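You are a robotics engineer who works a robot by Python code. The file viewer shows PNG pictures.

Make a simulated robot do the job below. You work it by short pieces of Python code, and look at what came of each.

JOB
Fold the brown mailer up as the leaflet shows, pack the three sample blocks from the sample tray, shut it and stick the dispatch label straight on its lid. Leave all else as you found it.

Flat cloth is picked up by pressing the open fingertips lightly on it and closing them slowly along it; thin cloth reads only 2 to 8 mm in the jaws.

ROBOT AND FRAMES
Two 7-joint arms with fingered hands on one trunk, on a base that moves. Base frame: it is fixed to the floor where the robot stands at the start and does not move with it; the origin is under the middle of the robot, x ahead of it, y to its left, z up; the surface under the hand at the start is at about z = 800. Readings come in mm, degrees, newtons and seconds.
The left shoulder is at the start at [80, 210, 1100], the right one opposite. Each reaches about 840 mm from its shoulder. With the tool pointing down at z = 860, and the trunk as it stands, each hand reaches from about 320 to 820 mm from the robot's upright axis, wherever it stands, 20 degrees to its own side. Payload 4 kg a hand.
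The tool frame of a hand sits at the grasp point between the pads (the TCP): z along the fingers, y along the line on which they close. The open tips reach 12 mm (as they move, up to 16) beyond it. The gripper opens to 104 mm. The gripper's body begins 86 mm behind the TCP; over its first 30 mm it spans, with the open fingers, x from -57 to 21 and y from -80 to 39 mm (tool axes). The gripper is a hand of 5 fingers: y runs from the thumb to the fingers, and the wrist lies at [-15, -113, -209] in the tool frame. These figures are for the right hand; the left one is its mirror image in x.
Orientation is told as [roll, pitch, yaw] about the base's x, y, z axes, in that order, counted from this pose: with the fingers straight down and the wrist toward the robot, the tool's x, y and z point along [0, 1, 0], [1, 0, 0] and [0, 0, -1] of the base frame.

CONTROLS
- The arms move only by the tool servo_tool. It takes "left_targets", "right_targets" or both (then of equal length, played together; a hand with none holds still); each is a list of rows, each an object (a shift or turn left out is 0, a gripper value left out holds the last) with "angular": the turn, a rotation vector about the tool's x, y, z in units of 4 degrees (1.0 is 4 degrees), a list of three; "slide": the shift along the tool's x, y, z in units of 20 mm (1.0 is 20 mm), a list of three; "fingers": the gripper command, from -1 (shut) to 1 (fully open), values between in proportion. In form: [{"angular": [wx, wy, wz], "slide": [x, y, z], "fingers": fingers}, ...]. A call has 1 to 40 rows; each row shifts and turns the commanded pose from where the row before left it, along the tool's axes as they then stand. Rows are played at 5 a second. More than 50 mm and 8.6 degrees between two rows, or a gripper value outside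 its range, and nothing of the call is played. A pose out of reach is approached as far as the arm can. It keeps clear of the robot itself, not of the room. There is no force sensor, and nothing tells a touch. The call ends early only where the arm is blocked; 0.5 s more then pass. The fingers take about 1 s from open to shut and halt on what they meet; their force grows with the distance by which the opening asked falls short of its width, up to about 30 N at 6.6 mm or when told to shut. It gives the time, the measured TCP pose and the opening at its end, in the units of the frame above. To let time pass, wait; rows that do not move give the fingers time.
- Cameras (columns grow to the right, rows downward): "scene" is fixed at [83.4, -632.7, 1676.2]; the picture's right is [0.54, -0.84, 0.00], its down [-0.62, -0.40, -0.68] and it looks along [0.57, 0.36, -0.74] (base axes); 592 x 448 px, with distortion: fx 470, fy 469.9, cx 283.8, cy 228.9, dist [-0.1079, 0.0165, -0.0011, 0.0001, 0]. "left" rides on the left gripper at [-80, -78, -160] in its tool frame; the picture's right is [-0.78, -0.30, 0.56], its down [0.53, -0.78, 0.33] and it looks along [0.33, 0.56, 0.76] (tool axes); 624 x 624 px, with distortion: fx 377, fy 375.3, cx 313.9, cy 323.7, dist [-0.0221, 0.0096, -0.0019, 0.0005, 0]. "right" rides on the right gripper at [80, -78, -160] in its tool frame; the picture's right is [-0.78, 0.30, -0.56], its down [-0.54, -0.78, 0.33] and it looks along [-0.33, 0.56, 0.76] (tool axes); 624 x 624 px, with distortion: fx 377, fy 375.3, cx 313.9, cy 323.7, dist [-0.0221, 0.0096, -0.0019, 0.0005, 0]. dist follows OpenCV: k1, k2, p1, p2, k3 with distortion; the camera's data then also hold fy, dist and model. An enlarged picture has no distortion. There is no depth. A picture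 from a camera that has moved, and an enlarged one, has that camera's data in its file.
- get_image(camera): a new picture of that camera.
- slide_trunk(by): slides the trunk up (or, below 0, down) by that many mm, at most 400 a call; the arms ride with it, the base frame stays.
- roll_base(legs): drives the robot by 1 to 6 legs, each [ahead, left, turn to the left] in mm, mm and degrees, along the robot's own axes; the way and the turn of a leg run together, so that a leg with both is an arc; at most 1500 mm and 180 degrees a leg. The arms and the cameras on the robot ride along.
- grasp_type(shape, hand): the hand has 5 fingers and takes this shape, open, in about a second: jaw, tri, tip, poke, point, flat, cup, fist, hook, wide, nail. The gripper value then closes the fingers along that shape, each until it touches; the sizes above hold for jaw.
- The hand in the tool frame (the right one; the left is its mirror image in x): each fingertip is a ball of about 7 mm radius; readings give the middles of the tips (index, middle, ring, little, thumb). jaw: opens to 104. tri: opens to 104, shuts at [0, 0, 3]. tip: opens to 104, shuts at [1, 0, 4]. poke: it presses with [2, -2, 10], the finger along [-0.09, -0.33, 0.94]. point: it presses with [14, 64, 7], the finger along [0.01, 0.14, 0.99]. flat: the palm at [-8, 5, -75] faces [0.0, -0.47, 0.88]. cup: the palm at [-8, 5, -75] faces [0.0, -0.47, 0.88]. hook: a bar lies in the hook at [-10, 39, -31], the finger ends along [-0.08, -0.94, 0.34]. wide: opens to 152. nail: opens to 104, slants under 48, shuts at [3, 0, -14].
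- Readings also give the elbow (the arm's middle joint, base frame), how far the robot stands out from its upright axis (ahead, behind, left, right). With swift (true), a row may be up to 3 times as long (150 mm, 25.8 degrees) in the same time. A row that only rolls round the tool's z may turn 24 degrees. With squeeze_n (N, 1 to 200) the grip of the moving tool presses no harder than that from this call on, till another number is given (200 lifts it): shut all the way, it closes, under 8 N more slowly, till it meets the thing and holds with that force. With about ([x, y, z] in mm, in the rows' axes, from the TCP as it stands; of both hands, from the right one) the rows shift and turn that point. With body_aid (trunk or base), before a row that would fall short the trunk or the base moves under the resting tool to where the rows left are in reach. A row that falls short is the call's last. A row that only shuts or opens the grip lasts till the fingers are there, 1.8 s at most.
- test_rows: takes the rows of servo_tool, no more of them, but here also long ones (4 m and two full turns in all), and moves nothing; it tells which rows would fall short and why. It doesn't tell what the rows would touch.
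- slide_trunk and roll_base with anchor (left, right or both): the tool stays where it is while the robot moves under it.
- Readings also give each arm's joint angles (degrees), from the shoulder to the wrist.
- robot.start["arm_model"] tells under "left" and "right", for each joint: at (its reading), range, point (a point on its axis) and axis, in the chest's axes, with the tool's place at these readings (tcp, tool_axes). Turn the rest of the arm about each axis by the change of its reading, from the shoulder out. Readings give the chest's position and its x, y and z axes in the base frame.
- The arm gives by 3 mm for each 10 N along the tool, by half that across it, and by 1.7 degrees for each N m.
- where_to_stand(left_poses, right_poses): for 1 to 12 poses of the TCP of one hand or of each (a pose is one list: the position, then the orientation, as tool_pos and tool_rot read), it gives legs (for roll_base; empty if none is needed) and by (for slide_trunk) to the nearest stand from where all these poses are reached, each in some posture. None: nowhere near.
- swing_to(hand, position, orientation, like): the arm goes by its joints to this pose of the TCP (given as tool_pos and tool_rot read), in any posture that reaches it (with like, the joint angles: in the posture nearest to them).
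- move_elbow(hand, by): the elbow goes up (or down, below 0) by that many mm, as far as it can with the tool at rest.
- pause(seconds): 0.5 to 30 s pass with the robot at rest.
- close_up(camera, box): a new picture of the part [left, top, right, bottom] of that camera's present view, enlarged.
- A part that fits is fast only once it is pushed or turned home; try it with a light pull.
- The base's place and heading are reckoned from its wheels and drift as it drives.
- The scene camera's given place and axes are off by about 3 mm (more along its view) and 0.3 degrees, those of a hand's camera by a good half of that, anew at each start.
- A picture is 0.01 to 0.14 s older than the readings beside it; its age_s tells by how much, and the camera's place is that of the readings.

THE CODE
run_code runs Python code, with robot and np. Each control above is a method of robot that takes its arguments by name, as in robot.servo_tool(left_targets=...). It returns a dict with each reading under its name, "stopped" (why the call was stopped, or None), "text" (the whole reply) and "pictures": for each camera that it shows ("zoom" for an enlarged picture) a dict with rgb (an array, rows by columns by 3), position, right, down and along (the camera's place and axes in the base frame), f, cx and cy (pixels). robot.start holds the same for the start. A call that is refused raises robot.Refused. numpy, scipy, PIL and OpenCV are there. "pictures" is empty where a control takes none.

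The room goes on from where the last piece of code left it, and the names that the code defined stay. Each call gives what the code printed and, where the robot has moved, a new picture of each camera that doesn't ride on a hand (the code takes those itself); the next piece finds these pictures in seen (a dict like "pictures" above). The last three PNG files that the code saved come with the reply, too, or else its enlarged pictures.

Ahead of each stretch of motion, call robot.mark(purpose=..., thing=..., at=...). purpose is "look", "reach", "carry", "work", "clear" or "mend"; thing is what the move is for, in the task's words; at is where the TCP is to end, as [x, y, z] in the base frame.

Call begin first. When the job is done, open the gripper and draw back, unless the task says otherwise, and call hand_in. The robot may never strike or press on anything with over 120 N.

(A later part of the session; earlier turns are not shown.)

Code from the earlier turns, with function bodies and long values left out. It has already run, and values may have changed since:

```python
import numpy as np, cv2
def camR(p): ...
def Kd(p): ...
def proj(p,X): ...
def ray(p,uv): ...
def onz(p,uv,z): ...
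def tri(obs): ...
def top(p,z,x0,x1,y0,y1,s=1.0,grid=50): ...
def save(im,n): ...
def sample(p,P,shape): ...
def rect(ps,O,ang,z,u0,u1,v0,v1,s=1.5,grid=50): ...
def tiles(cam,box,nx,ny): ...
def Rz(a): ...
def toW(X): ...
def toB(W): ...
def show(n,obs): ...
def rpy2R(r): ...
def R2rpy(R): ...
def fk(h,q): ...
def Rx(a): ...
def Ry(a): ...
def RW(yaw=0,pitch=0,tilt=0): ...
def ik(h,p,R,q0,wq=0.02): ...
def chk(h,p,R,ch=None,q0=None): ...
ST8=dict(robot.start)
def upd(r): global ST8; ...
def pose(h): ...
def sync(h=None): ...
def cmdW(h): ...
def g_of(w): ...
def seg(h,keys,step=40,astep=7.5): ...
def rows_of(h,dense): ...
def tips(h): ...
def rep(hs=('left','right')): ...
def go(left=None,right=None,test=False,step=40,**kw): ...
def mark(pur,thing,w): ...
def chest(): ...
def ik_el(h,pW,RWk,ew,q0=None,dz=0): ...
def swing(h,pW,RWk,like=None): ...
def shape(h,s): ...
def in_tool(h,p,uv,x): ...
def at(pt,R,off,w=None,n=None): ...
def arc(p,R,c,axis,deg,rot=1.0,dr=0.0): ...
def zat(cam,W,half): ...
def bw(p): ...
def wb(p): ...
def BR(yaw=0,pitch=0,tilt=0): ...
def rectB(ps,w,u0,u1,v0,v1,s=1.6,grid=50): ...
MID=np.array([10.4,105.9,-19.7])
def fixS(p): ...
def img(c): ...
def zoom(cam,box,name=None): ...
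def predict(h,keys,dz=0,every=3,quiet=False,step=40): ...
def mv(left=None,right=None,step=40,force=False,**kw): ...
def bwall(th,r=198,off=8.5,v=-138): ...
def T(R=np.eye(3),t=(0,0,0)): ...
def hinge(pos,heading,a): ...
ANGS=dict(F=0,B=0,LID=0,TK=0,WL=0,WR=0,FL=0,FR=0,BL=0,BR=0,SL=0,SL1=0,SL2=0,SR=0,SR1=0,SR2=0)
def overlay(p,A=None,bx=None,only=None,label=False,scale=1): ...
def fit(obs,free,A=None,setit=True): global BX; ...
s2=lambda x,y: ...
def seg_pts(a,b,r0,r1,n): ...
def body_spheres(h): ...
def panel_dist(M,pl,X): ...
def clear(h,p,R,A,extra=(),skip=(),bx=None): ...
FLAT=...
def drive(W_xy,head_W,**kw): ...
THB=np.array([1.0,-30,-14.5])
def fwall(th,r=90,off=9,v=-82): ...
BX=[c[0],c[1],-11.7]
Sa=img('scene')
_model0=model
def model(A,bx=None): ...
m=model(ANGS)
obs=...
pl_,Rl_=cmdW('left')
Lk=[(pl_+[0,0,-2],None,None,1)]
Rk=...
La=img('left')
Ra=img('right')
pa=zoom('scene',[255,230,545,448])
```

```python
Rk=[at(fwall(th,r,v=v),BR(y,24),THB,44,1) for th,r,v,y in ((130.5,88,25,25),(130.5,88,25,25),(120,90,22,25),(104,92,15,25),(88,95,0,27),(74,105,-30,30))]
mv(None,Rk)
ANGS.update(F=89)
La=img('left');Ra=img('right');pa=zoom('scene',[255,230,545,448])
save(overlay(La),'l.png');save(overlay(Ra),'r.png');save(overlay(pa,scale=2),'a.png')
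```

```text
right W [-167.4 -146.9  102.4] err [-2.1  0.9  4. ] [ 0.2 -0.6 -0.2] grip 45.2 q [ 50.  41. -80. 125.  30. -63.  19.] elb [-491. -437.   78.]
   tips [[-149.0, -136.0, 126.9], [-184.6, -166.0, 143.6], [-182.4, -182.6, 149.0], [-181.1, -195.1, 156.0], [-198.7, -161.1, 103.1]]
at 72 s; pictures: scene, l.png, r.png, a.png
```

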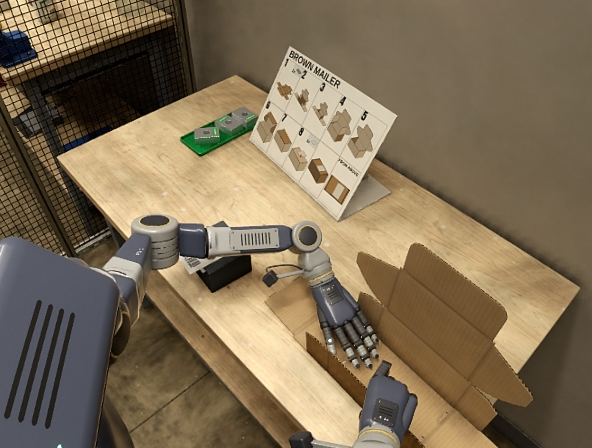

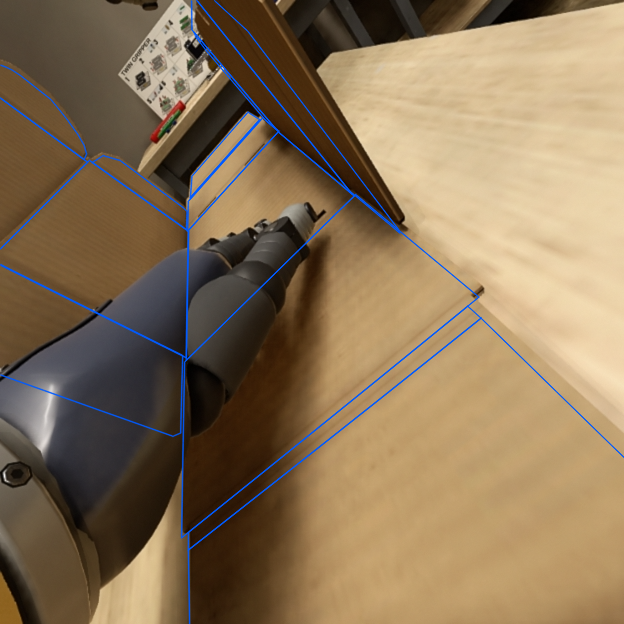

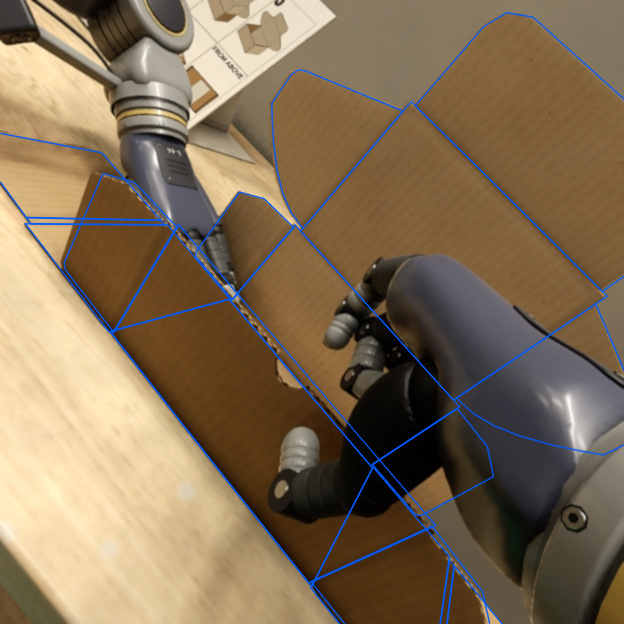

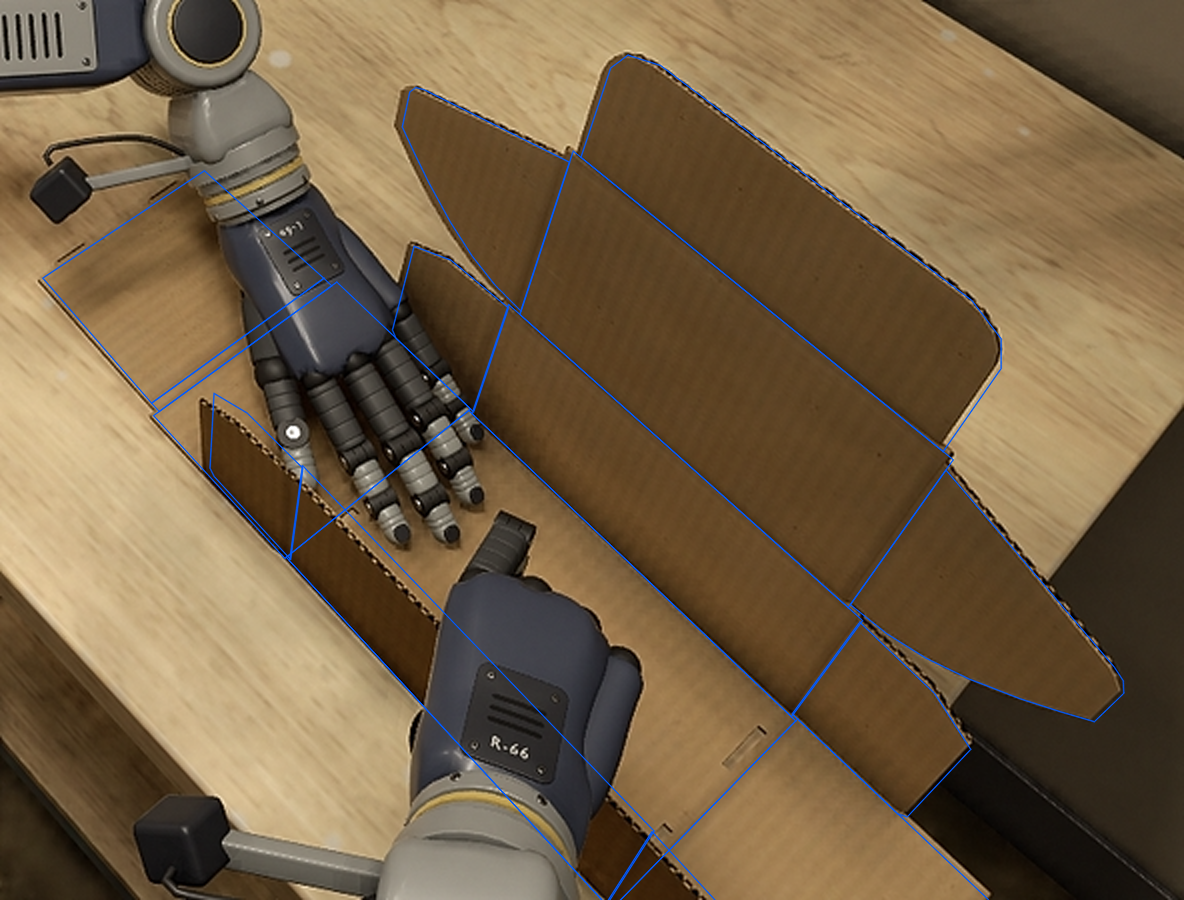

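```python
ANGS.update(F=86.5)
k=at(bw([0,-35,2]),BR(-82,2,2),MID);print(clear('left',k[0],k[1],ANGS,FLAT,skip=('base','SL','SL1','SL2')))
Lk=[at(bw([5,60,25]),BR(-97,10,2),MID,None,2),at(bw([2,20,30]),BR(-90,4,2),MID,None,2),at(bw([0,-35,22]),BR(-82,2,2),MID,None,2),at(bw([0,-35,2]),BR(-82,2,2),MID,None,2)]
for kk in Lk: print(clear('left',kk[0],kk[1],ANGS,FLAT,skip=('base','SL','SL1','SL2')))
Rk=[(bw([-75,-60,135]),BR(35,24),None,2),(bw([-30,-260,120]),BR(65,25),None,6)]
predict('left',Lk);predict('right',Rk);go(Lk,Rk,test=True)
```

```text
[('F', (-7, [-30.0, -25.0, -100.0])), ('FL', (-1, [-30.0, -25.0, -100.0])), ('B', (21, [55.0, 74.0, -33.0]))]
[('B', (8, [55.0, 74.0, -33.0])), ('BL', (9, [41.0, 9.0, -100.0])), ('FL', (22, [-40.0, 57.0, -46.0]))]
[('F', (13, [-40.0, 57.0, -46.0])), ('FL', (14, [-36.0, 24.0, -68.0])), ('B', (15, [55.0, 74.0, -33.0]))]
[('F', (-6, [-30.0, -25.0, -100.0])), ('FL', (0, [-30.0, -25.0, -100.0])), ('B', (22, [55.0, 74.0, -33.0]))]
[('F', (-7, [-30.0, -25.0, -100.0])), ('FL', (-1, [-30.0, -25.0, -100.0])), ('B', (21, [55.0, 74.0, -33.0]))]
2 [-82.   5.  -5.] err 0.0 [ 51.  73. -94.  79. 114. -60. -69.] elb [-268.  355.  219.] wr [-58. 141. 189.]
5 [-110.  -69.   -2.] err 0.0 [  42.   80. -101.   90.   98.  -44.  -32.] elb [-233.  323.  256.] wr [-113.   52.  204.]
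7 [-110.  -69.  -22.] err 0.0 [  41.   78. -103.   89.   97.  -42.  -34.] elb [-234.  321.  244.] wr [-113.   52.  184.]
2 [-162. -227.  132.] err 0.0 [ 62.  50. -69. 116.  70. -62. -11.] elb [-521. -475.  110.] wr [-304. -353.  277.]
5 [-144. -328.  125.] err 0.0 [ 62.  55. -58.  90.  99. -76. -50.] elb [-515. -487.  126.] wr [-249. -488.  268.]
7 [-133. -396.  120.] err 0.0 [ 56.  63. -53.  66. 109. -90. -70.] elb [-482. -500.  158.] wr [-209. -572.  262.]
8 rows: every row is in reach
left fingertips at the last pose, as now bent (base frame): [[473.0, -628.0, 805.0], [492.0, -643.0, 802.0], [515.0, -640.0, 807.0], [542.0, -618.0, 815.0], [452.0, -584.0, 826.0]]
right fingertips at the last pose, as now bent (base frame): [[405.0, -829.0, 947.0], [381.0, -868.0, 963.0], [388.0, -883.0, 969.0], [393.0, -894.0, 975.0], [367.0, -868.0, 923.0]]
at 72 s; pictures: scene
```

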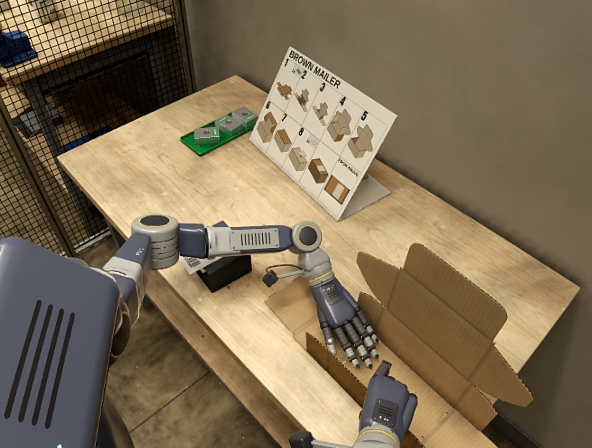

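```python
Lk=[at(bw([5,60,25]),BR(-97,10,2),MID,None,2),at(bw([5,20,30]),BR(-91,4,2),MID,None,2),at(bw([7,-35,22]),BR(-87,2,2),MID,None,2),at(bw([7,-35,1]),BR(-87,2,2),MID,None,2)]
print(clear('left',Lk[-1][0],Lk[-1][1],ANGS,FLAT,skip=('base','SL','SL1','SL2')))
mark('reach','brown mailer',bw([80,-215,50]))
mv(Lk,Rk)
shape('right','point')
La=img('left');Ra=img('right');pa=zoom('scene',[255,230,545,448])
save(overlay(La),'l.png');save(overlay(Ra),'r.png');save(overlay(pa,scale=2),'a.png')
```

```text
[('F', (11, [-30.0, -25.0, -100.0])), ('B', (11, [55.0, 74.0, -33.0])), ('FL', (12, [-30.0, -25.0, -100.0]))]
left W [-96.3 -67.5 -19.7] err [-2.3  0.2  3. ] [-0.8 -0.1  0.4] grip 0.2 q [  41.   76. -100.   84.  103.  -46.  -46.] elb [-231.  316.  241.]
   tips [[-109.1, -163.7, 9.4], [-85.4, -175.5, 8.3], [-64.3, -163.4, 10.2], [-43.1, -138.2, 19.0], [-138.1, -122.6, 27.8]]
right W [-135.  -395.2  122.5] err [-2.2  0.5  2.5] [ 0.3 -0.1  0.1] grip 45.2 q [ 58.  64. -57.  68. 112. -87. -70.] elb [-491. -510.  164.]
   tips [[-126.5, -375.9, 147.3], [-138.2, -421.1, 163.4], [-126.8, -433.5, 168.7], [-118.6, -443.0, 175.6], [-152.4, -424.8, 122.8]]
right point 0.0 [[13.9, 64.4, -0.8], [-10.1, -8.4, -53.0], [-25.0, -10.3, -58.0], [-36.8, -11.7, -63.1], [18.7, 32.9, -26.7]]
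at 76 s; pictures: scene, l.png, r.png, a.png
```

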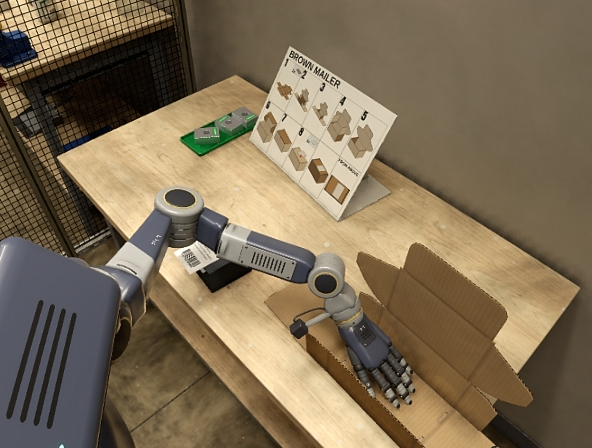

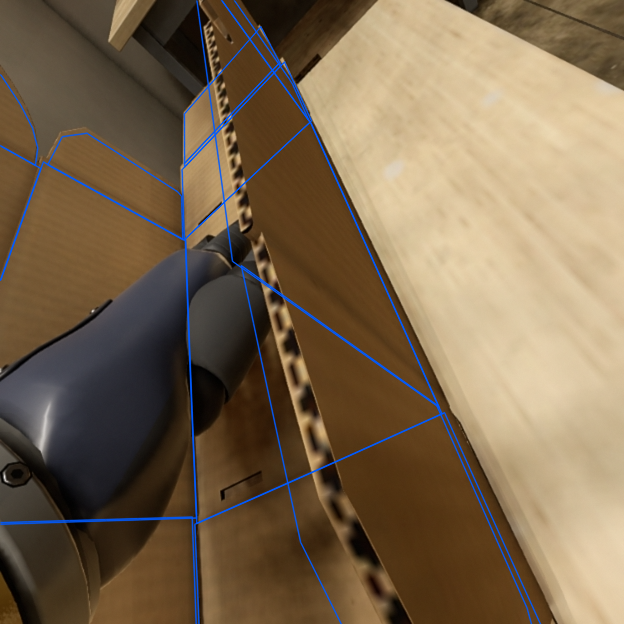

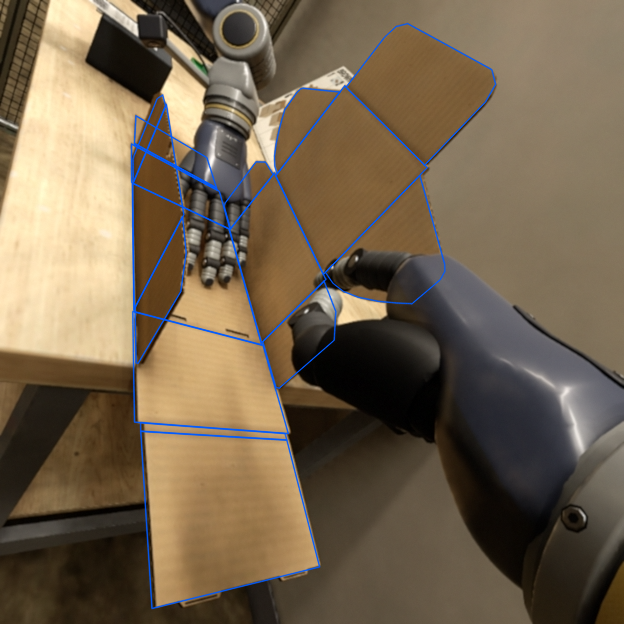

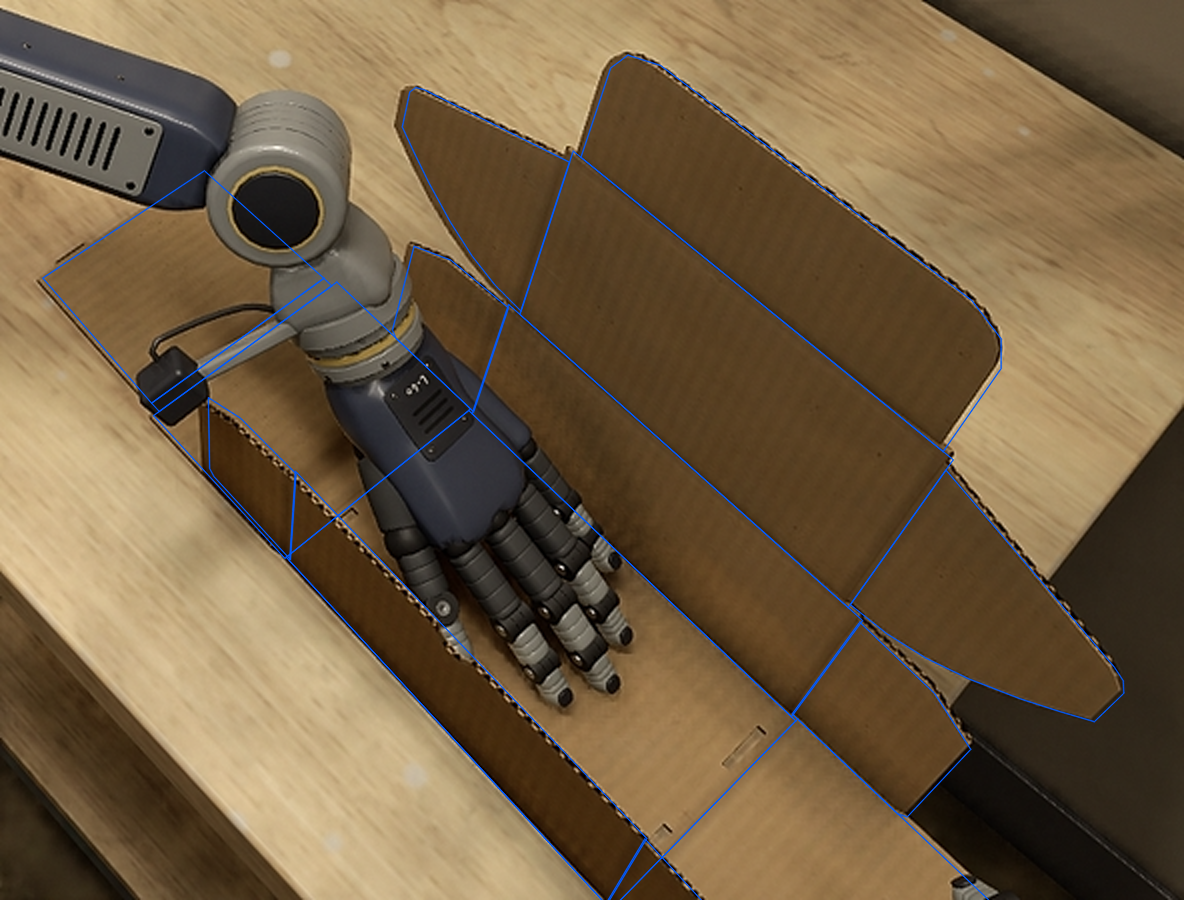

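```python
PT={'right':np.array([13.9,64.4,-0.8]),'left':np.array([-13.9,64.4,-0.8])}
def mirror(S): return [(c*np.array([-1,1,1]),r) for c,r in S]
POINT={'right':seg_pts((13.9,64.4,-0.8),(13,61,-21),7.5,9,3)+seg_pts((13,61,-21),(11,54,-45),9,10,3)+seg_pts((11,54,-45),(6,26,-84),10,12,3)+seg_pts((18.7,33,-27),(18,8,-40),8,11,3)+seg_pts((18,8,-40),(5,-42,-92),11,17,4)+seg_pts((-10,30,-42),(-44,22,-52),11,11,3)+seg_pts((-10,8,-38),(-42,4,-50),10,10,3)}
POINT['left']=mirror(POINT['right'])
def flap_pt(wall,side,phi,r,off,h):
    """wall +1 back, -1 front; side +1 left, -1 right"""
    lean=np.tan(np.radians(90-ANGS['B' if wall>0 else 'F']))*h
    u0=(66.5+lean) if wall>0 else (-67-lean);t=np.radians(phi)
    return bw([u0+wall*(-r*np.sin(t)+off*np.cos(t)),side*(104+r*np.cos(t)+off*np.sin(t)),h])
def flap_keys(h,wall,side,tab,pitch=28):
    return [at(flap_pt(wall,side,phi,r,off,hh),BR(-side*yaw,pitch),PT[h],None,1) for phi,r,off,hh,yaw in tab]
TB=[(0,72,24,27,68),(0,55,16,27,68),(12,53,11,28,67),(28,52,8.5,30,65),(46,51,8.5,32,62),(66,51,8.5,33,58),(86,51,8.5,33,54),(105,51,8.5,33,51),(121,51,8.5,33,50),(128,51,8.5,33,50)]
Rk=flap_keys('right',1,-1,TB)
for t,k in zip(TB,Rk): print(t[0],clear('right',k[0],k[1],{**ANGS,'BR':t[0]},POINT['right'],skip=('SR','SR1','SR2','base')))
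Rk[0]=Rk[0][:3]+(4,)
predict('right',Rk);go(None,Rk,test=True);print(ST8['right_fingertips'])
```

```text
0 [('BR', (18, [14.0, 64.0, -1.0])), ('B', (68, [14.0, 64.0, -1.0])), ('WR', (75, [11.0, 54.0, -45.0]))]
0 [('BR', (3, [13.0, 61.0, -21.0])), ('B', (49, [14.0, 64.0, -1.0])), ('WR', (64, [11.0, 54.0, -45.0]))]
12 [('BR', (0, [13.0, 61.0, -21.0])), ('B', (46, [14.0, 64.0, -1.0])), ('WR', (64, [11.0, 54.0, -45.0]))]
28 [('BR', (1, [13.0, 61.0, -21.0])), ('B', (45, [14.0, 64.0, -1.0])), ('WR', (66, [11.0, 54.0, -45.0]))]
46 [('BR', (1, [14.0, 64.0, -1.0])), ('B', (44, [14.0, 64.0, -1.0])), ('WR', (68, [11.0, 54.0, -45.0]))]
66 [('BR', (1, [14.0, 64.0, -1.0])), ('B', (44, [14.0, 64.0, -1.0])), ('FR', (48, [18.0, 8.0, -40.0]))]
86 [('BR', (1, [14.0, 64.0, -1.0])), ('FR', (28, [14.0, -9.0, -57.0])), ('B', (44, [14.0, 64.0, -1.0]))]
105 [('BR', (1, [14.0, 64.0, -1.0])), ('FR', (15, [9.0, -25.0, -75.0])), ('B', (44, [14.0, 64.0, -1.0]))]
121 [('BR', (1, [14.0, 64.0, -1.0])), ('FR', (7, [9.0, -25.0, -75.0])), ('B', (40, [14.0, 64.0, -1.0]))]
128 [('BR', (1, [14.0, 64.0, -1.0])), ('FR', (8, [9.0, -25.0, -75.0])), ('B', (38, [14.0, 64.0, -1.0]))]
2 [ -47. -380.   27.] err 0.0 [ 37.  65. -56.  34. 114. -85. -92.] elb [-403. -467.  170.] wr [-119. -564.  161.]
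5 [ -42. -356.   -3.] err 0.0 [ 36.  61. -56.  34. 113. -81. -94.] elb [-403. -455.  153.] wr [-116. -541.  129.]
8 [ -92. -325.    2.] err 0.0 [ 53.  48. -62.  68. 103. -69. -75.] elb [-490. -458.  100.] wr [-194. -497.  134.]
11 [-102. -274.    2.] err 0.0 [ 59.  40. -69.  84.  90. -58. -61.] elb [-521. -436.   72.] wr [-226. -430.  134.]
12 [ -99. -269.    2.] err 0.0 [ 58.  40. -69.  84.  90. -57. -60.] elb [-518. -435.   72.] wr [-223. -424.  134.]
13 rows: every row is in reach
right fingertips at the last pose, as now bent (base frame): [[501.0, -691.0, 836.0], [436.0, -757.0, 847.0], [441.0, -772.0, 851.0], [444.0, -784.0, 855.0], [463.0, -707.0, 844.0]]
[[13.9, 64.4, -0.8], [-10.1, -8.4, -53.0], [-25.0, -10.3, -58.0], [-36.8, -11.7, -63.1], [18.7, 32.9, -26.7]]
at 76 s; pictures: scene
```

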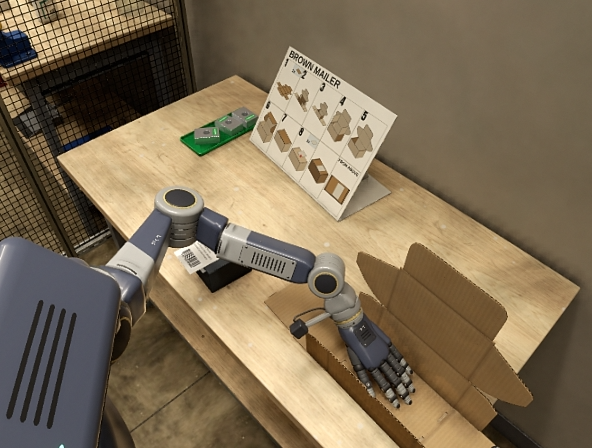

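```python
TB[0]=(0,78,22,28,68)
Rk=flap_keys('right',1,-1,TB);Rk[0]=Rk[0][:3]+(4,)
mark('work','brown mailer',Rk[-1][0])
mv(None,Rk);rep(['left'])
ANGS.update(BR=128)
La=img('left');Ra=img('right');pa=zoom('scene',[255,230,545,448])
save(overlay(Ra),'r.png');save(overlay(pa,scale=2),'a.png')
```

```text
right W [-101.6 -268.     4.4] err [-2.3  0.7  2.3] [0.1 0.1 0.2] grip 96.0 q [ 59.  41. -70.  85.  90. -56. -59.] elb [-519. -443.   73.]
   tips [[-75.2, -217.5, 33.4], [-116.5, -298.9, 51.7], [-109.5, -313.5, 55.1], [-102.1, -323.3, 58.8], [-104.6, -245.4, 42.4]]
left W [-95.7 -69.4 -18.1] err [-1.6 -1.7  4.6] [-1.4 -0.4  0.2] grip 0.0 q [  41.   76. -100.   84.  103.  -46.  -46.] elb [-233.  317.  238.]
   tips [[-108.2, -164.4, 11.6], [-84.8, -173.8, 8.7], [-64.1, -165.1, 13.0], [-42.4, -140.2, 21.8], [-137.8, -123.8, 29.8]]
at 79 s; pictures: scene, r.png, a.png
```

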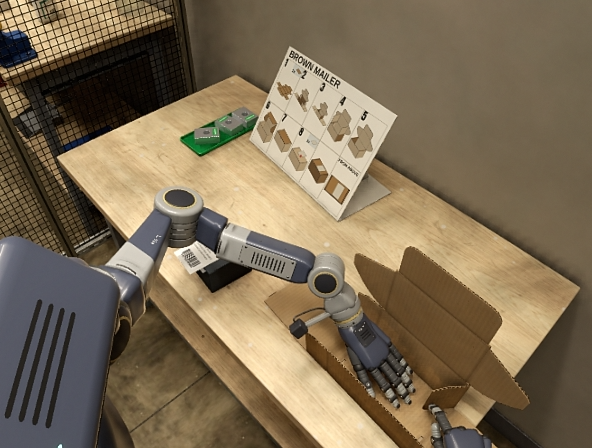

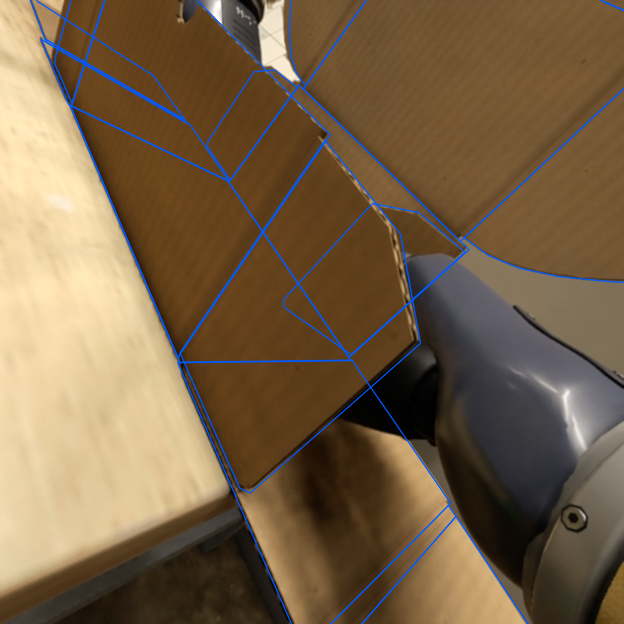

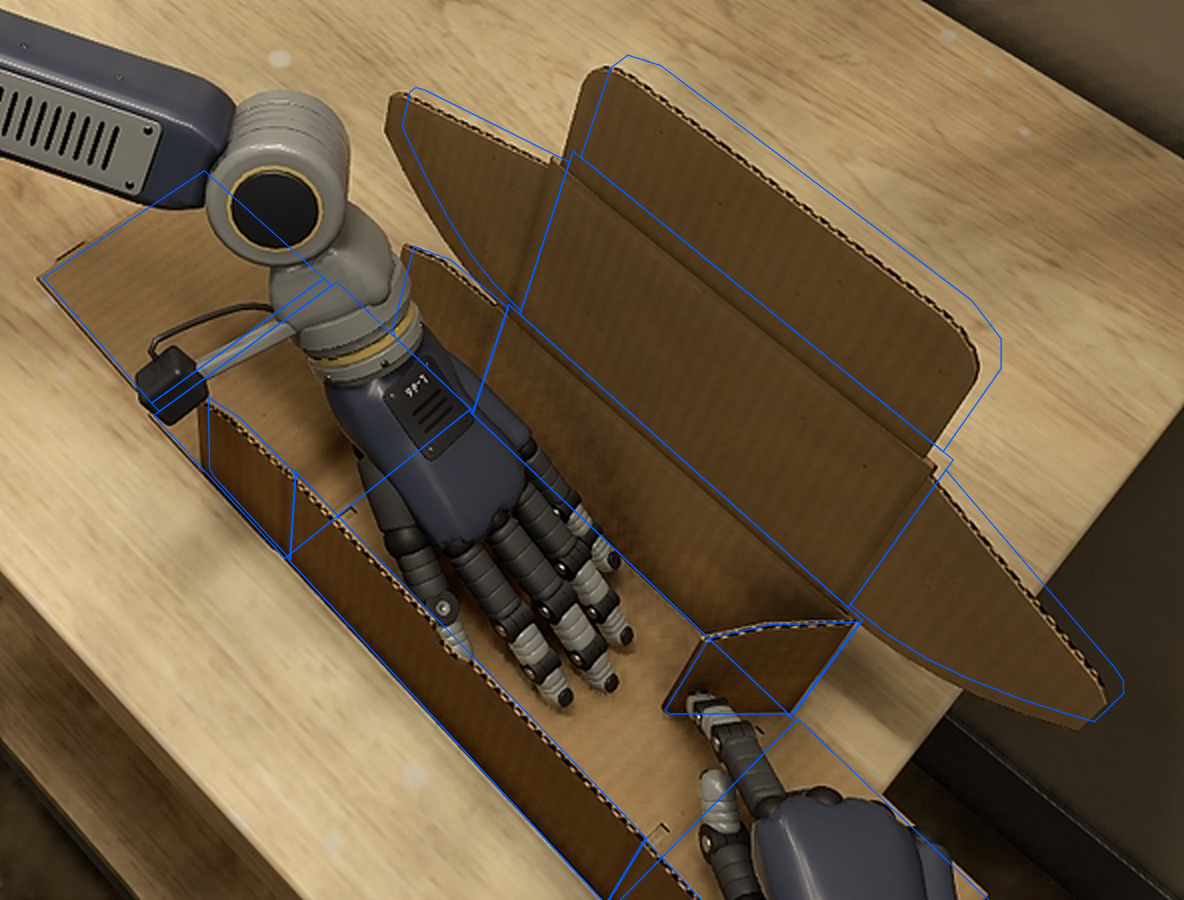

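```python
pb=zoom('scene',[395,360,494,435]);save(overlay(pb,scale=2),'a.png')
fit([(pa,'BR',3,s2(706,637)),(pa,'BR',2,s2(663,709)),(pa,'LID',2,s2(551,157)),(pa,'LID',1,s2(936,467)),(pa,'WR',6,s2(1076,727)),(pa,'BL',3,s2(404,247))],['B','LID','BR'])
```

```text
{'B': np.float64(89.5), 'LID': np.float64(1.8), 'BR': np.float64(129.8)} res mm [2.1 0.8 3.7 3.1 4.7 3.1]
at 79 s; pictures: a.png
```

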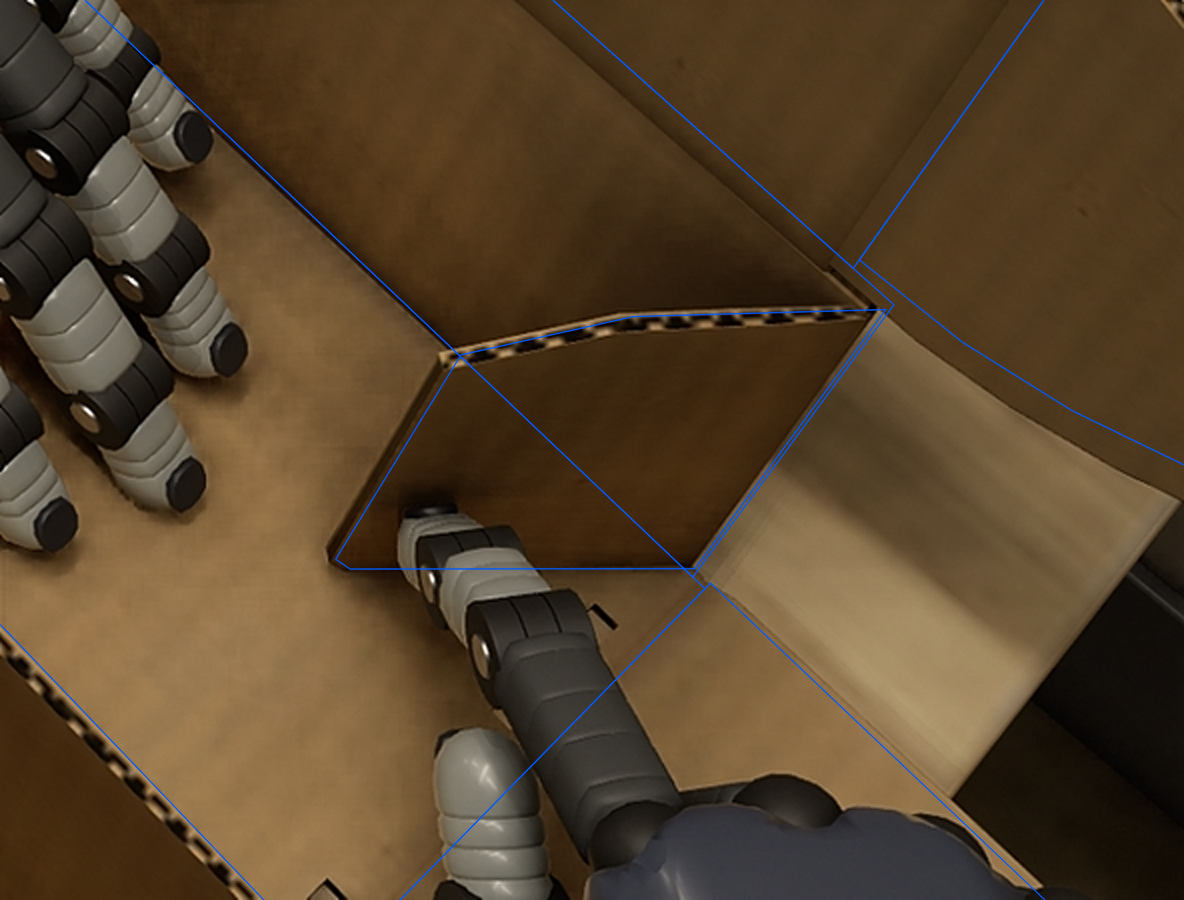

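```python
def check(h,keys,sph,A,skip=(),lim=4):
    for i,(p,R,g) in enumerate(seg(h,keys,15,)):
        c=clear(h,p,R,A,sph,skip=skip)
        if c[0][1][0]<lim: print('  near',i,wb(p).round(),c[:2])
ANGS.update(BR=88)
h='right'
Rt=flap_keys(h,1,-1,[(112,52,8.5,33,52),(85,56,10,33,55)])+[at(bw([-5,-160,33]),BR(55,28),PT[h],None,1),at(bw([-40,-192,32]),BR(52,28),PT[h],None,1),at(bw([-82,-185,30]),BR(48,28),PT[h],None,1)]
check(h,Rt,POINT[h],ANGS,skip=('SR','SR1','SR2','base'))
TF=[(0,55,20,27,45),(6,52,9,27,45),(24,51,8.5,29,50),(44,51,8.5,32,58),(66,51,8.5,33,66),(87,51,8.5,33,74),(107,51,8.5,33,82),(122,51,8.5,33,87),(129,51,8.5,33,88)]
Rk=flap_keys(h,-1,-1,TF)
for t,k in zip(TF,Rk): print(t[0],clear('right',k[0],k[1],{**ANGS,'FR':t[0]},POINT['right'],skip=('SR','SR1','SR2','base')))
predict('right',Rt+Rk);go(None,Rt+Rk,test=True)
```

```text
near 0 [  -8. -145.    2.] [('BR', (-6, [13.0, 61.0, -21.0])), ('FR', (12, [9.0, -25.0, -75.0]))]
0 [('FR', (13, [14.0, 64.0, -1.0])), ('F', (51, [14.0, 64.0, -1.0])), ('BR', (99, [14.0, 64.0, -1.0]))]
6 [('FR', (2, [14.0, 64.0, -1.0])), ('F', (45, [14.0, 64.0, -1.0])), ('BR', (84, [14.0, 64.0, -1.0]))]
24 [('FR', (1, [14.0, 64.0, -1.0])), ('F', (44, [14.0, 64.0, -1.0])), ('BR', (69, [14.0, 64.0, -1.0]))]
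44 [('FR', (1, [14.0, 64.0, -1.0])), ('F', (44, [14.0, 64.0, -1.0])), ('BR', (52, [14.0, 64.0, -1.0]))]
66 [('FR', (1, [14.0, 64.0, -1.0])), ('BR', (33, [14.0, 64.0, -1.0])), ('F', (44, [14.0, 64.0, -1.0]))]
87 [('FR', (1, [14.0, 64.0, -1.0])), ('BR', (17, [14.0, 64.0, -1.0])), ('F', (44, [14.0, 64.0, -1.0]))]
107 [('FR', (1, [14.0, 64.0, -1.0])), ('BR', (14, [13.0, 61.0, -21.0])), ('F', (42, [13.0, 61.0, -21.0]))]
122 [('FR', (1, [14.0, 64.0, -1.0])), ('BR', (16, [12.0, 58.0, -33.0])), ('WR', (37, [-42.0, 24.0, -88.0]))]
129 [('FR', (1, [14.0, 64.0, -1.0])), ('BR', (13, [-10.0, 30.0, -42.0])), ('F', (34, [19.0, 33.0, -27.0]))]
2 [-126. -350.    2.] err 0.0 [ 63.  45. -65.  74. 102. -71. -74.] elb [-529. -458.   91.] wr [-237. -516.  134.]
5 [-219. -340.   -4.] err 0.0 [ 95.  28. -77.  99.  87. -75. -67.] elb [-624. -378.   40.] wr [-356. -484.  128.]
8 [-158. -336.    1.] err 0.0 [ 68.  42. -67.  80. 100. -74. -74.] elb [-549. -449.   80.] wr [-259. -507.  133.]
11 [-109. -292.    2.] err 0.0 [ 41.  56. -62.  51. 112. -87. -91.] elb [-431. -457.  132.] wr [-132. -489.  134.]
13 [-109. -272.    2.] err 0.0 [ 36.  58. -62.  47. 113. -90. -94.] elb [-410. -448.  140.] wr [-111. -471.  134.]
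14 rows: every row is in reach
right fingertips at the last pose, as now bent (base frame): [[455.0, -676.0, 833.0], [446.0, -767.0, 851.0], [458.0, -778.0, 855.0], [469.0, -784.0, 859.0], [437.0, -712.0, 843.0]]
at 79 s; pictures: scene
```

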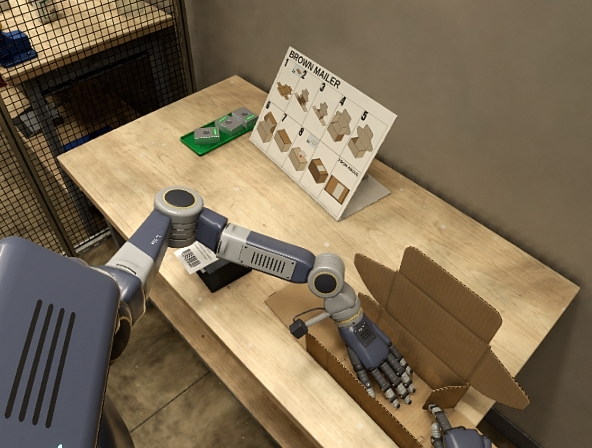

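```python
mark('reach','brown mailer',Rk[0][0])
mv(None,Rt)
pb=zoom('scene',[395,360,494,435]);save(overlay(pb,scale=2),'b.png')
mark('work','brown mailer',Rk[-1][0])
mv(None,Rk);rep(['left'])
ANGS.update(FR=129)
Ra=img('right');pa=zoom('scene',[350,340,494,448])
save(overlay(Ra),'r.png');save(overlay(pa,scale=2),'a.png')
```

```text
right W [-211.8 -366.9    2.9] err [-0.8  0.9  3.8] [ 0.1 -0.1 -0.1] grip 0.0 q [ 88.  34. -72.  93.  94. -76. -69.] elb [-612. -415.   50.]
   tips [[-182.1, -318.1, 32.5], [-228.1, -397.1, 50.2], [-221.7, -412.0, 53.6], [-214.7, -422.1, 57.4], [-214.0, -344.1, 40.9]]
right W [-109.3 -271.7    4.5] err [-0.7  0.5  2.4] [ 0.4  0.1 -0.2] grip 0.0 q [ 36.  58. -62.  49. 114. -90. -93.] elb [-412. -452.  135.]
   tips [[-116.8, -214.4, 36.4], [-102.2, -305.6, 51.6], [-87.8, -312.9, 54.9], [-76.0, -316.3, 58.6], [-125.5, -255.9, 42.6]]
left W [-94.5 -69.3 -18.3] err [-0.5 -1.6  4.4] [-1.3 -0.2  0.5] grip 0.0 q [  41.   76. -100.   84.  103.  -46.  -46.] elb [-235.  318.  240.]
   tips [[-106.5, -164.4, 11.2], [-82.8, -174.1, 7.9], [-62.4, -164.9, 12.5], [-40.8, -139.9, 21.3], [-136.3, -124.0, 29.6]]
at 83 s; pictures: scene, b.png, r.png, a.png
```

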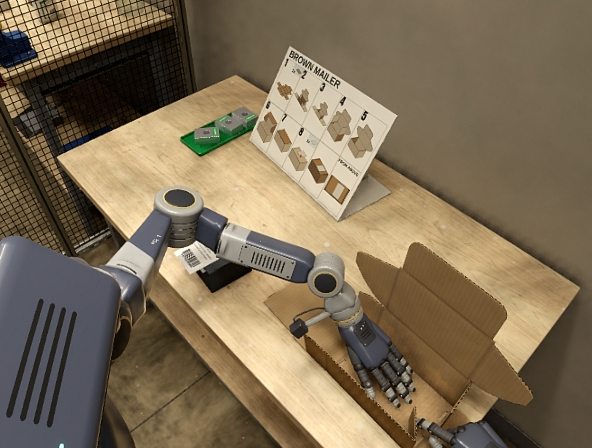

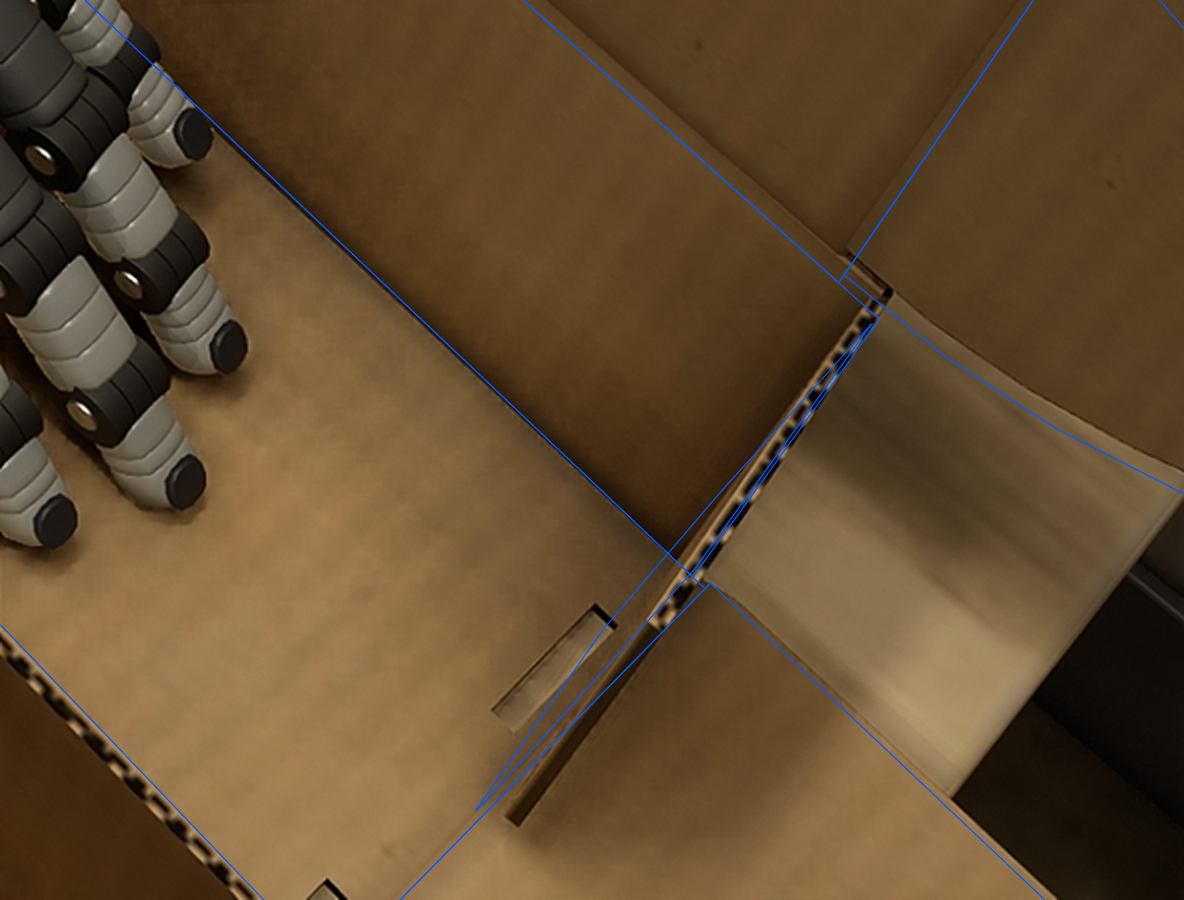

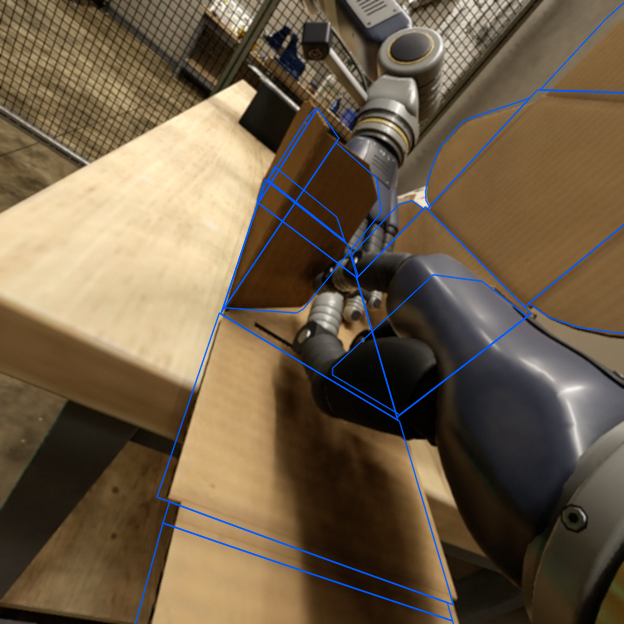

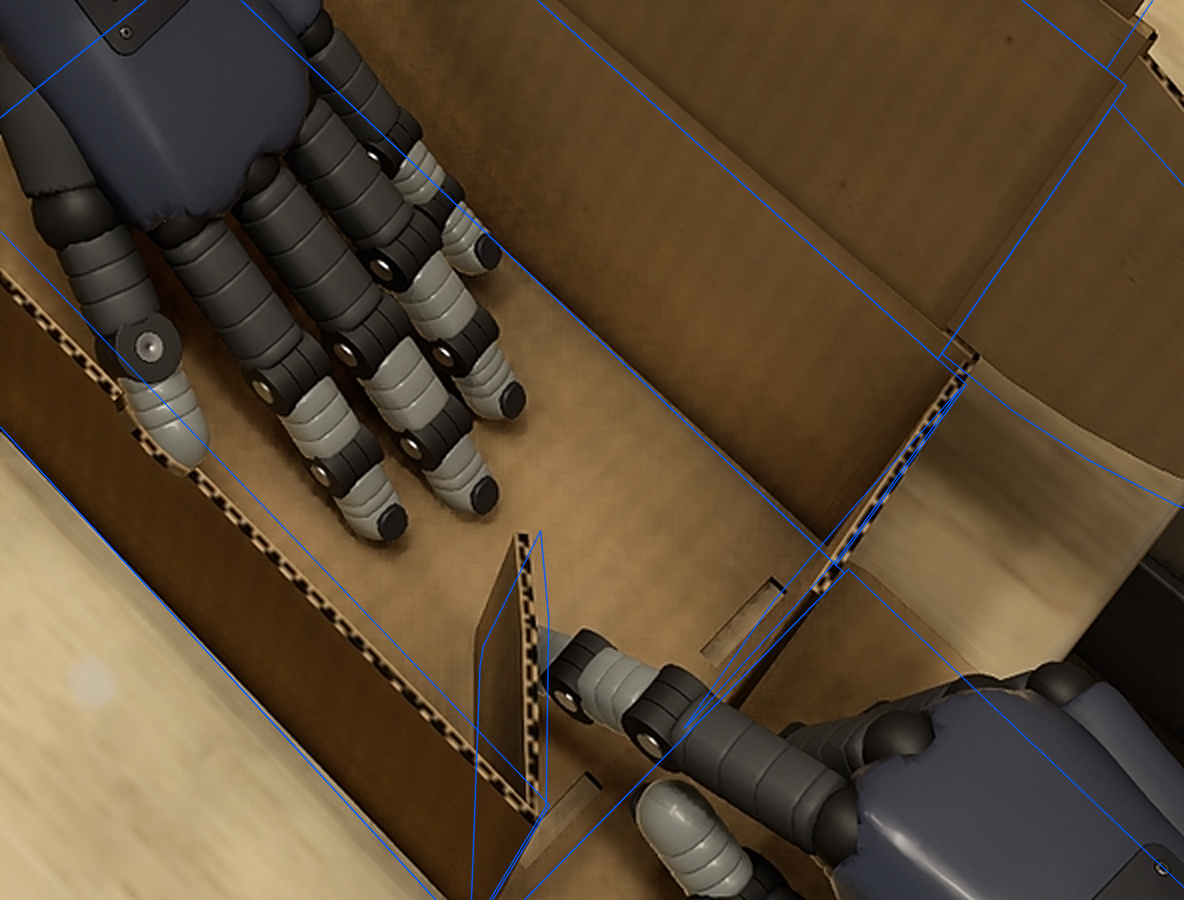

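```python
ANGS.update(B=88,LID=0.5,BR=82,FR=86,F=86)
h='right'
Rk=flap_keys(h,-1,-1,[(134,51,8.5,33,88),(115,52,9,34,86),(88,55,10,38,86)])+[at(bw([-12,-135,75]),BR(86,18),PT[h],None,1),at(bw([-15,-125,125]),BR(86,8),PT[h],None,2)]
mark('work','brown mailer',Rk[0][0])
Lk=[at(bw([7,-35,1]),BR(-87,2,2),MID,None,2),at(bw([7,-30,25]),BR(-87,2,2),MID,None,1),at(bw([7,100,45]),BR(-88,2,2),MID,None,3),at(bw([7,200,90]),BR(-85,8,0),MID,None,3)]
check('left',Lk,FLAT,ANGS,skip=('base','SL','SL1','SL2'));check('right',Rk[2:],POINT['right'],ANGS,skip=('base','SR','SR1','SR2'))
Rk2=[at(bw([-20,-20,120]),BR(85,-5),PT[h],None,3),at(bw([-20,28,40]),BR(85,-10),PT[h],None,2),at(bw([-20,28,6]),BR(85,-10),PT[h],None,2)]
for k in Rk2: print(clear('right',k[0],k[1],ANGS,POINT['right'],skip=('base',)))
predict('left',Lk);predict('right',Rk+Rk2);go(Lk,Rk+Rk2,test=True)
```

```text
near 0 [  -5. -173.    7.] [('FR', (1, [14.0, 64.0, -1.0])), ('BR', (14, [14.0, 64.0, -1.0]))]
[('LID', (25, [-42.0, 24.0, -88.0])), ('TK', (28, [-41.0, 9.0, -100.0])), ('WR', (31, [-39.0, -6.0, -112.0]))]
[('LID', (22, [-42.0, 24.0, -88.0])), ('B', (24, [-44.0, 22.0, -52.0])), ('TK', (24, [-15.0, -113.0, -209.0]))]
[('B', (21, [-42.0, 24.0, -88.0])), ('LID', (22, [-42.0, 24.0, -88.0])), ('WR', (23, [-15.0, -113.0, -209.0]))]
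2 [-94. -63.   1.] err 0.0 [ 41.  79. -98.  84. 105. -49. -45.] elb [-230.  318.  251.] wr [-86.  58. 207.]
5 [-85.  67.  21.] err 0.0 [ 60.  79. -95.  86. 113. -61. -63.] elb [-296.  391.  251.] wr [-75. 188. 227.]
8 [-86. 164.  56.] err 0.0 [ 72.  79. -89.  80. 122. -74. -75.] elb [-352.  425.  247.] wr [-76. 305. 247.]
2 [-104. -310.    7.] err 0.0 [ 37.  61. -61.  42. 114. -93. -97.] elb [-408. -457.  151.] wr [-113. -509.  139.]
5 [-103. -330.   85.] err 0.0 [ 39.  72. -63.  54. 109. -94. -81.] elb [-402. -484.  204.] wr [-108. -488.  263.]
8 [-105. -257.  122.] err 0.0 [ 33.  79. -67.  68. 103. -89. -60.] elb [-372. -474.  242.] wr [-105. -369.  332.]
11 [-103. -173.   50.] err 0.0 [ 22.  76. -76.  70.  93. -80. -49.] elb [-335. -430.  230.] wr [ -99. -250.  276.]
13 [-103. -173.   16.] err 0.0 [ 22.  73. -79.  69.  91. -77. -51.] elb [-339. -428.  214.] wr [ -99. -250.  242.]
14 rows: every row is in reach
left fingertips at the last pose, as now bent (base frame): [[557.0, -408.0, 893.0], [577.0, -423.0, 890.0], [599.0, -420.0, 893.0], [627.0, -401.0, 899.0], [540.0, -360.0, 910.0]]
right fingertips at the last pose, as now bent (base frame): [[497.0, -576.0, 809.0], [492.0, -641.0, 876.0], [505.0, -649.0, 883.0], [516.0, -653.0, 887.0], [480.0, -600.0, 840.0]]
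at 83 s; pictures: scene
```

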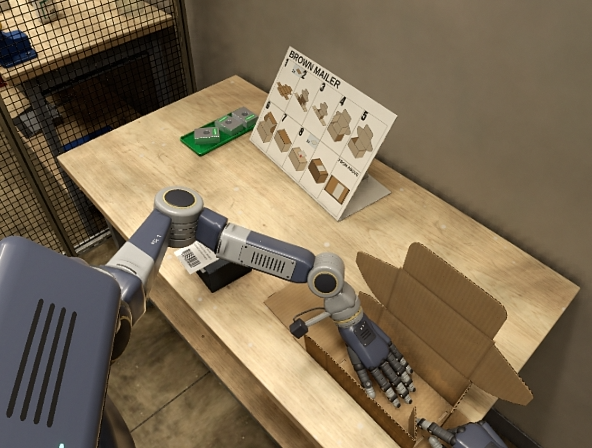

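```python
Lk[0]=Lk[0][:3]+(3,)
Rk2[-1]=at(bw([-20,28,4]),BR(85,-10),PT[h],None,2)
mv(Lk,Rk+Rk2)
shape('left','point')
La=img('left');Ra=img('right');pa=zoom('scene',[255,230,545,448])
save(overlay(La),'l.png');save(overlay(Ra),'r.png');save(overlay(pa,scale=2),'a.png')
```

```text
left W [-87.2 164.   56. ] err [-1.1  0.5  0.2] [-0.1 -0.1  0. ] grip 0.0 q [ 73.  79. -90.  81. 123. -74. -76.] elb [-358.  427.  254.]
   tips [[-95.9, 71.6, 93.8], [-72.1, 62.0, 90.5], [-51.7, 72.1, 93.6], [-30.5, 98.2, 99.5], [-126.0, 112.7, 109.8]]
right W [-102.5 -171.4   19.1] err [0.5 2.1 4.7] [ 0.8 -0.  -0.2] grip 0.0 q [ 22.  73. -79.  70.  91. -76. -50.] elb [-342. -431.  218.]
   tips [[-107.9, -109.1, 9.1], [-92.3, -170.3, 76.6], [-77.8, -175.1, 82.9], [-65.7, -176.3, 87.3], [-115.1, -134.6, 40.6]]
left point 0.0 [[-14.5, 66.1, -0.5], [10.0, -8.6, -51.7], [25.0, -10.6, -57.3], [38.2, -10.8, -62.5], [-17.5, 33.4, -27.8]]
at 87 s; pictures: scene, l.png, r.png, a.png
```

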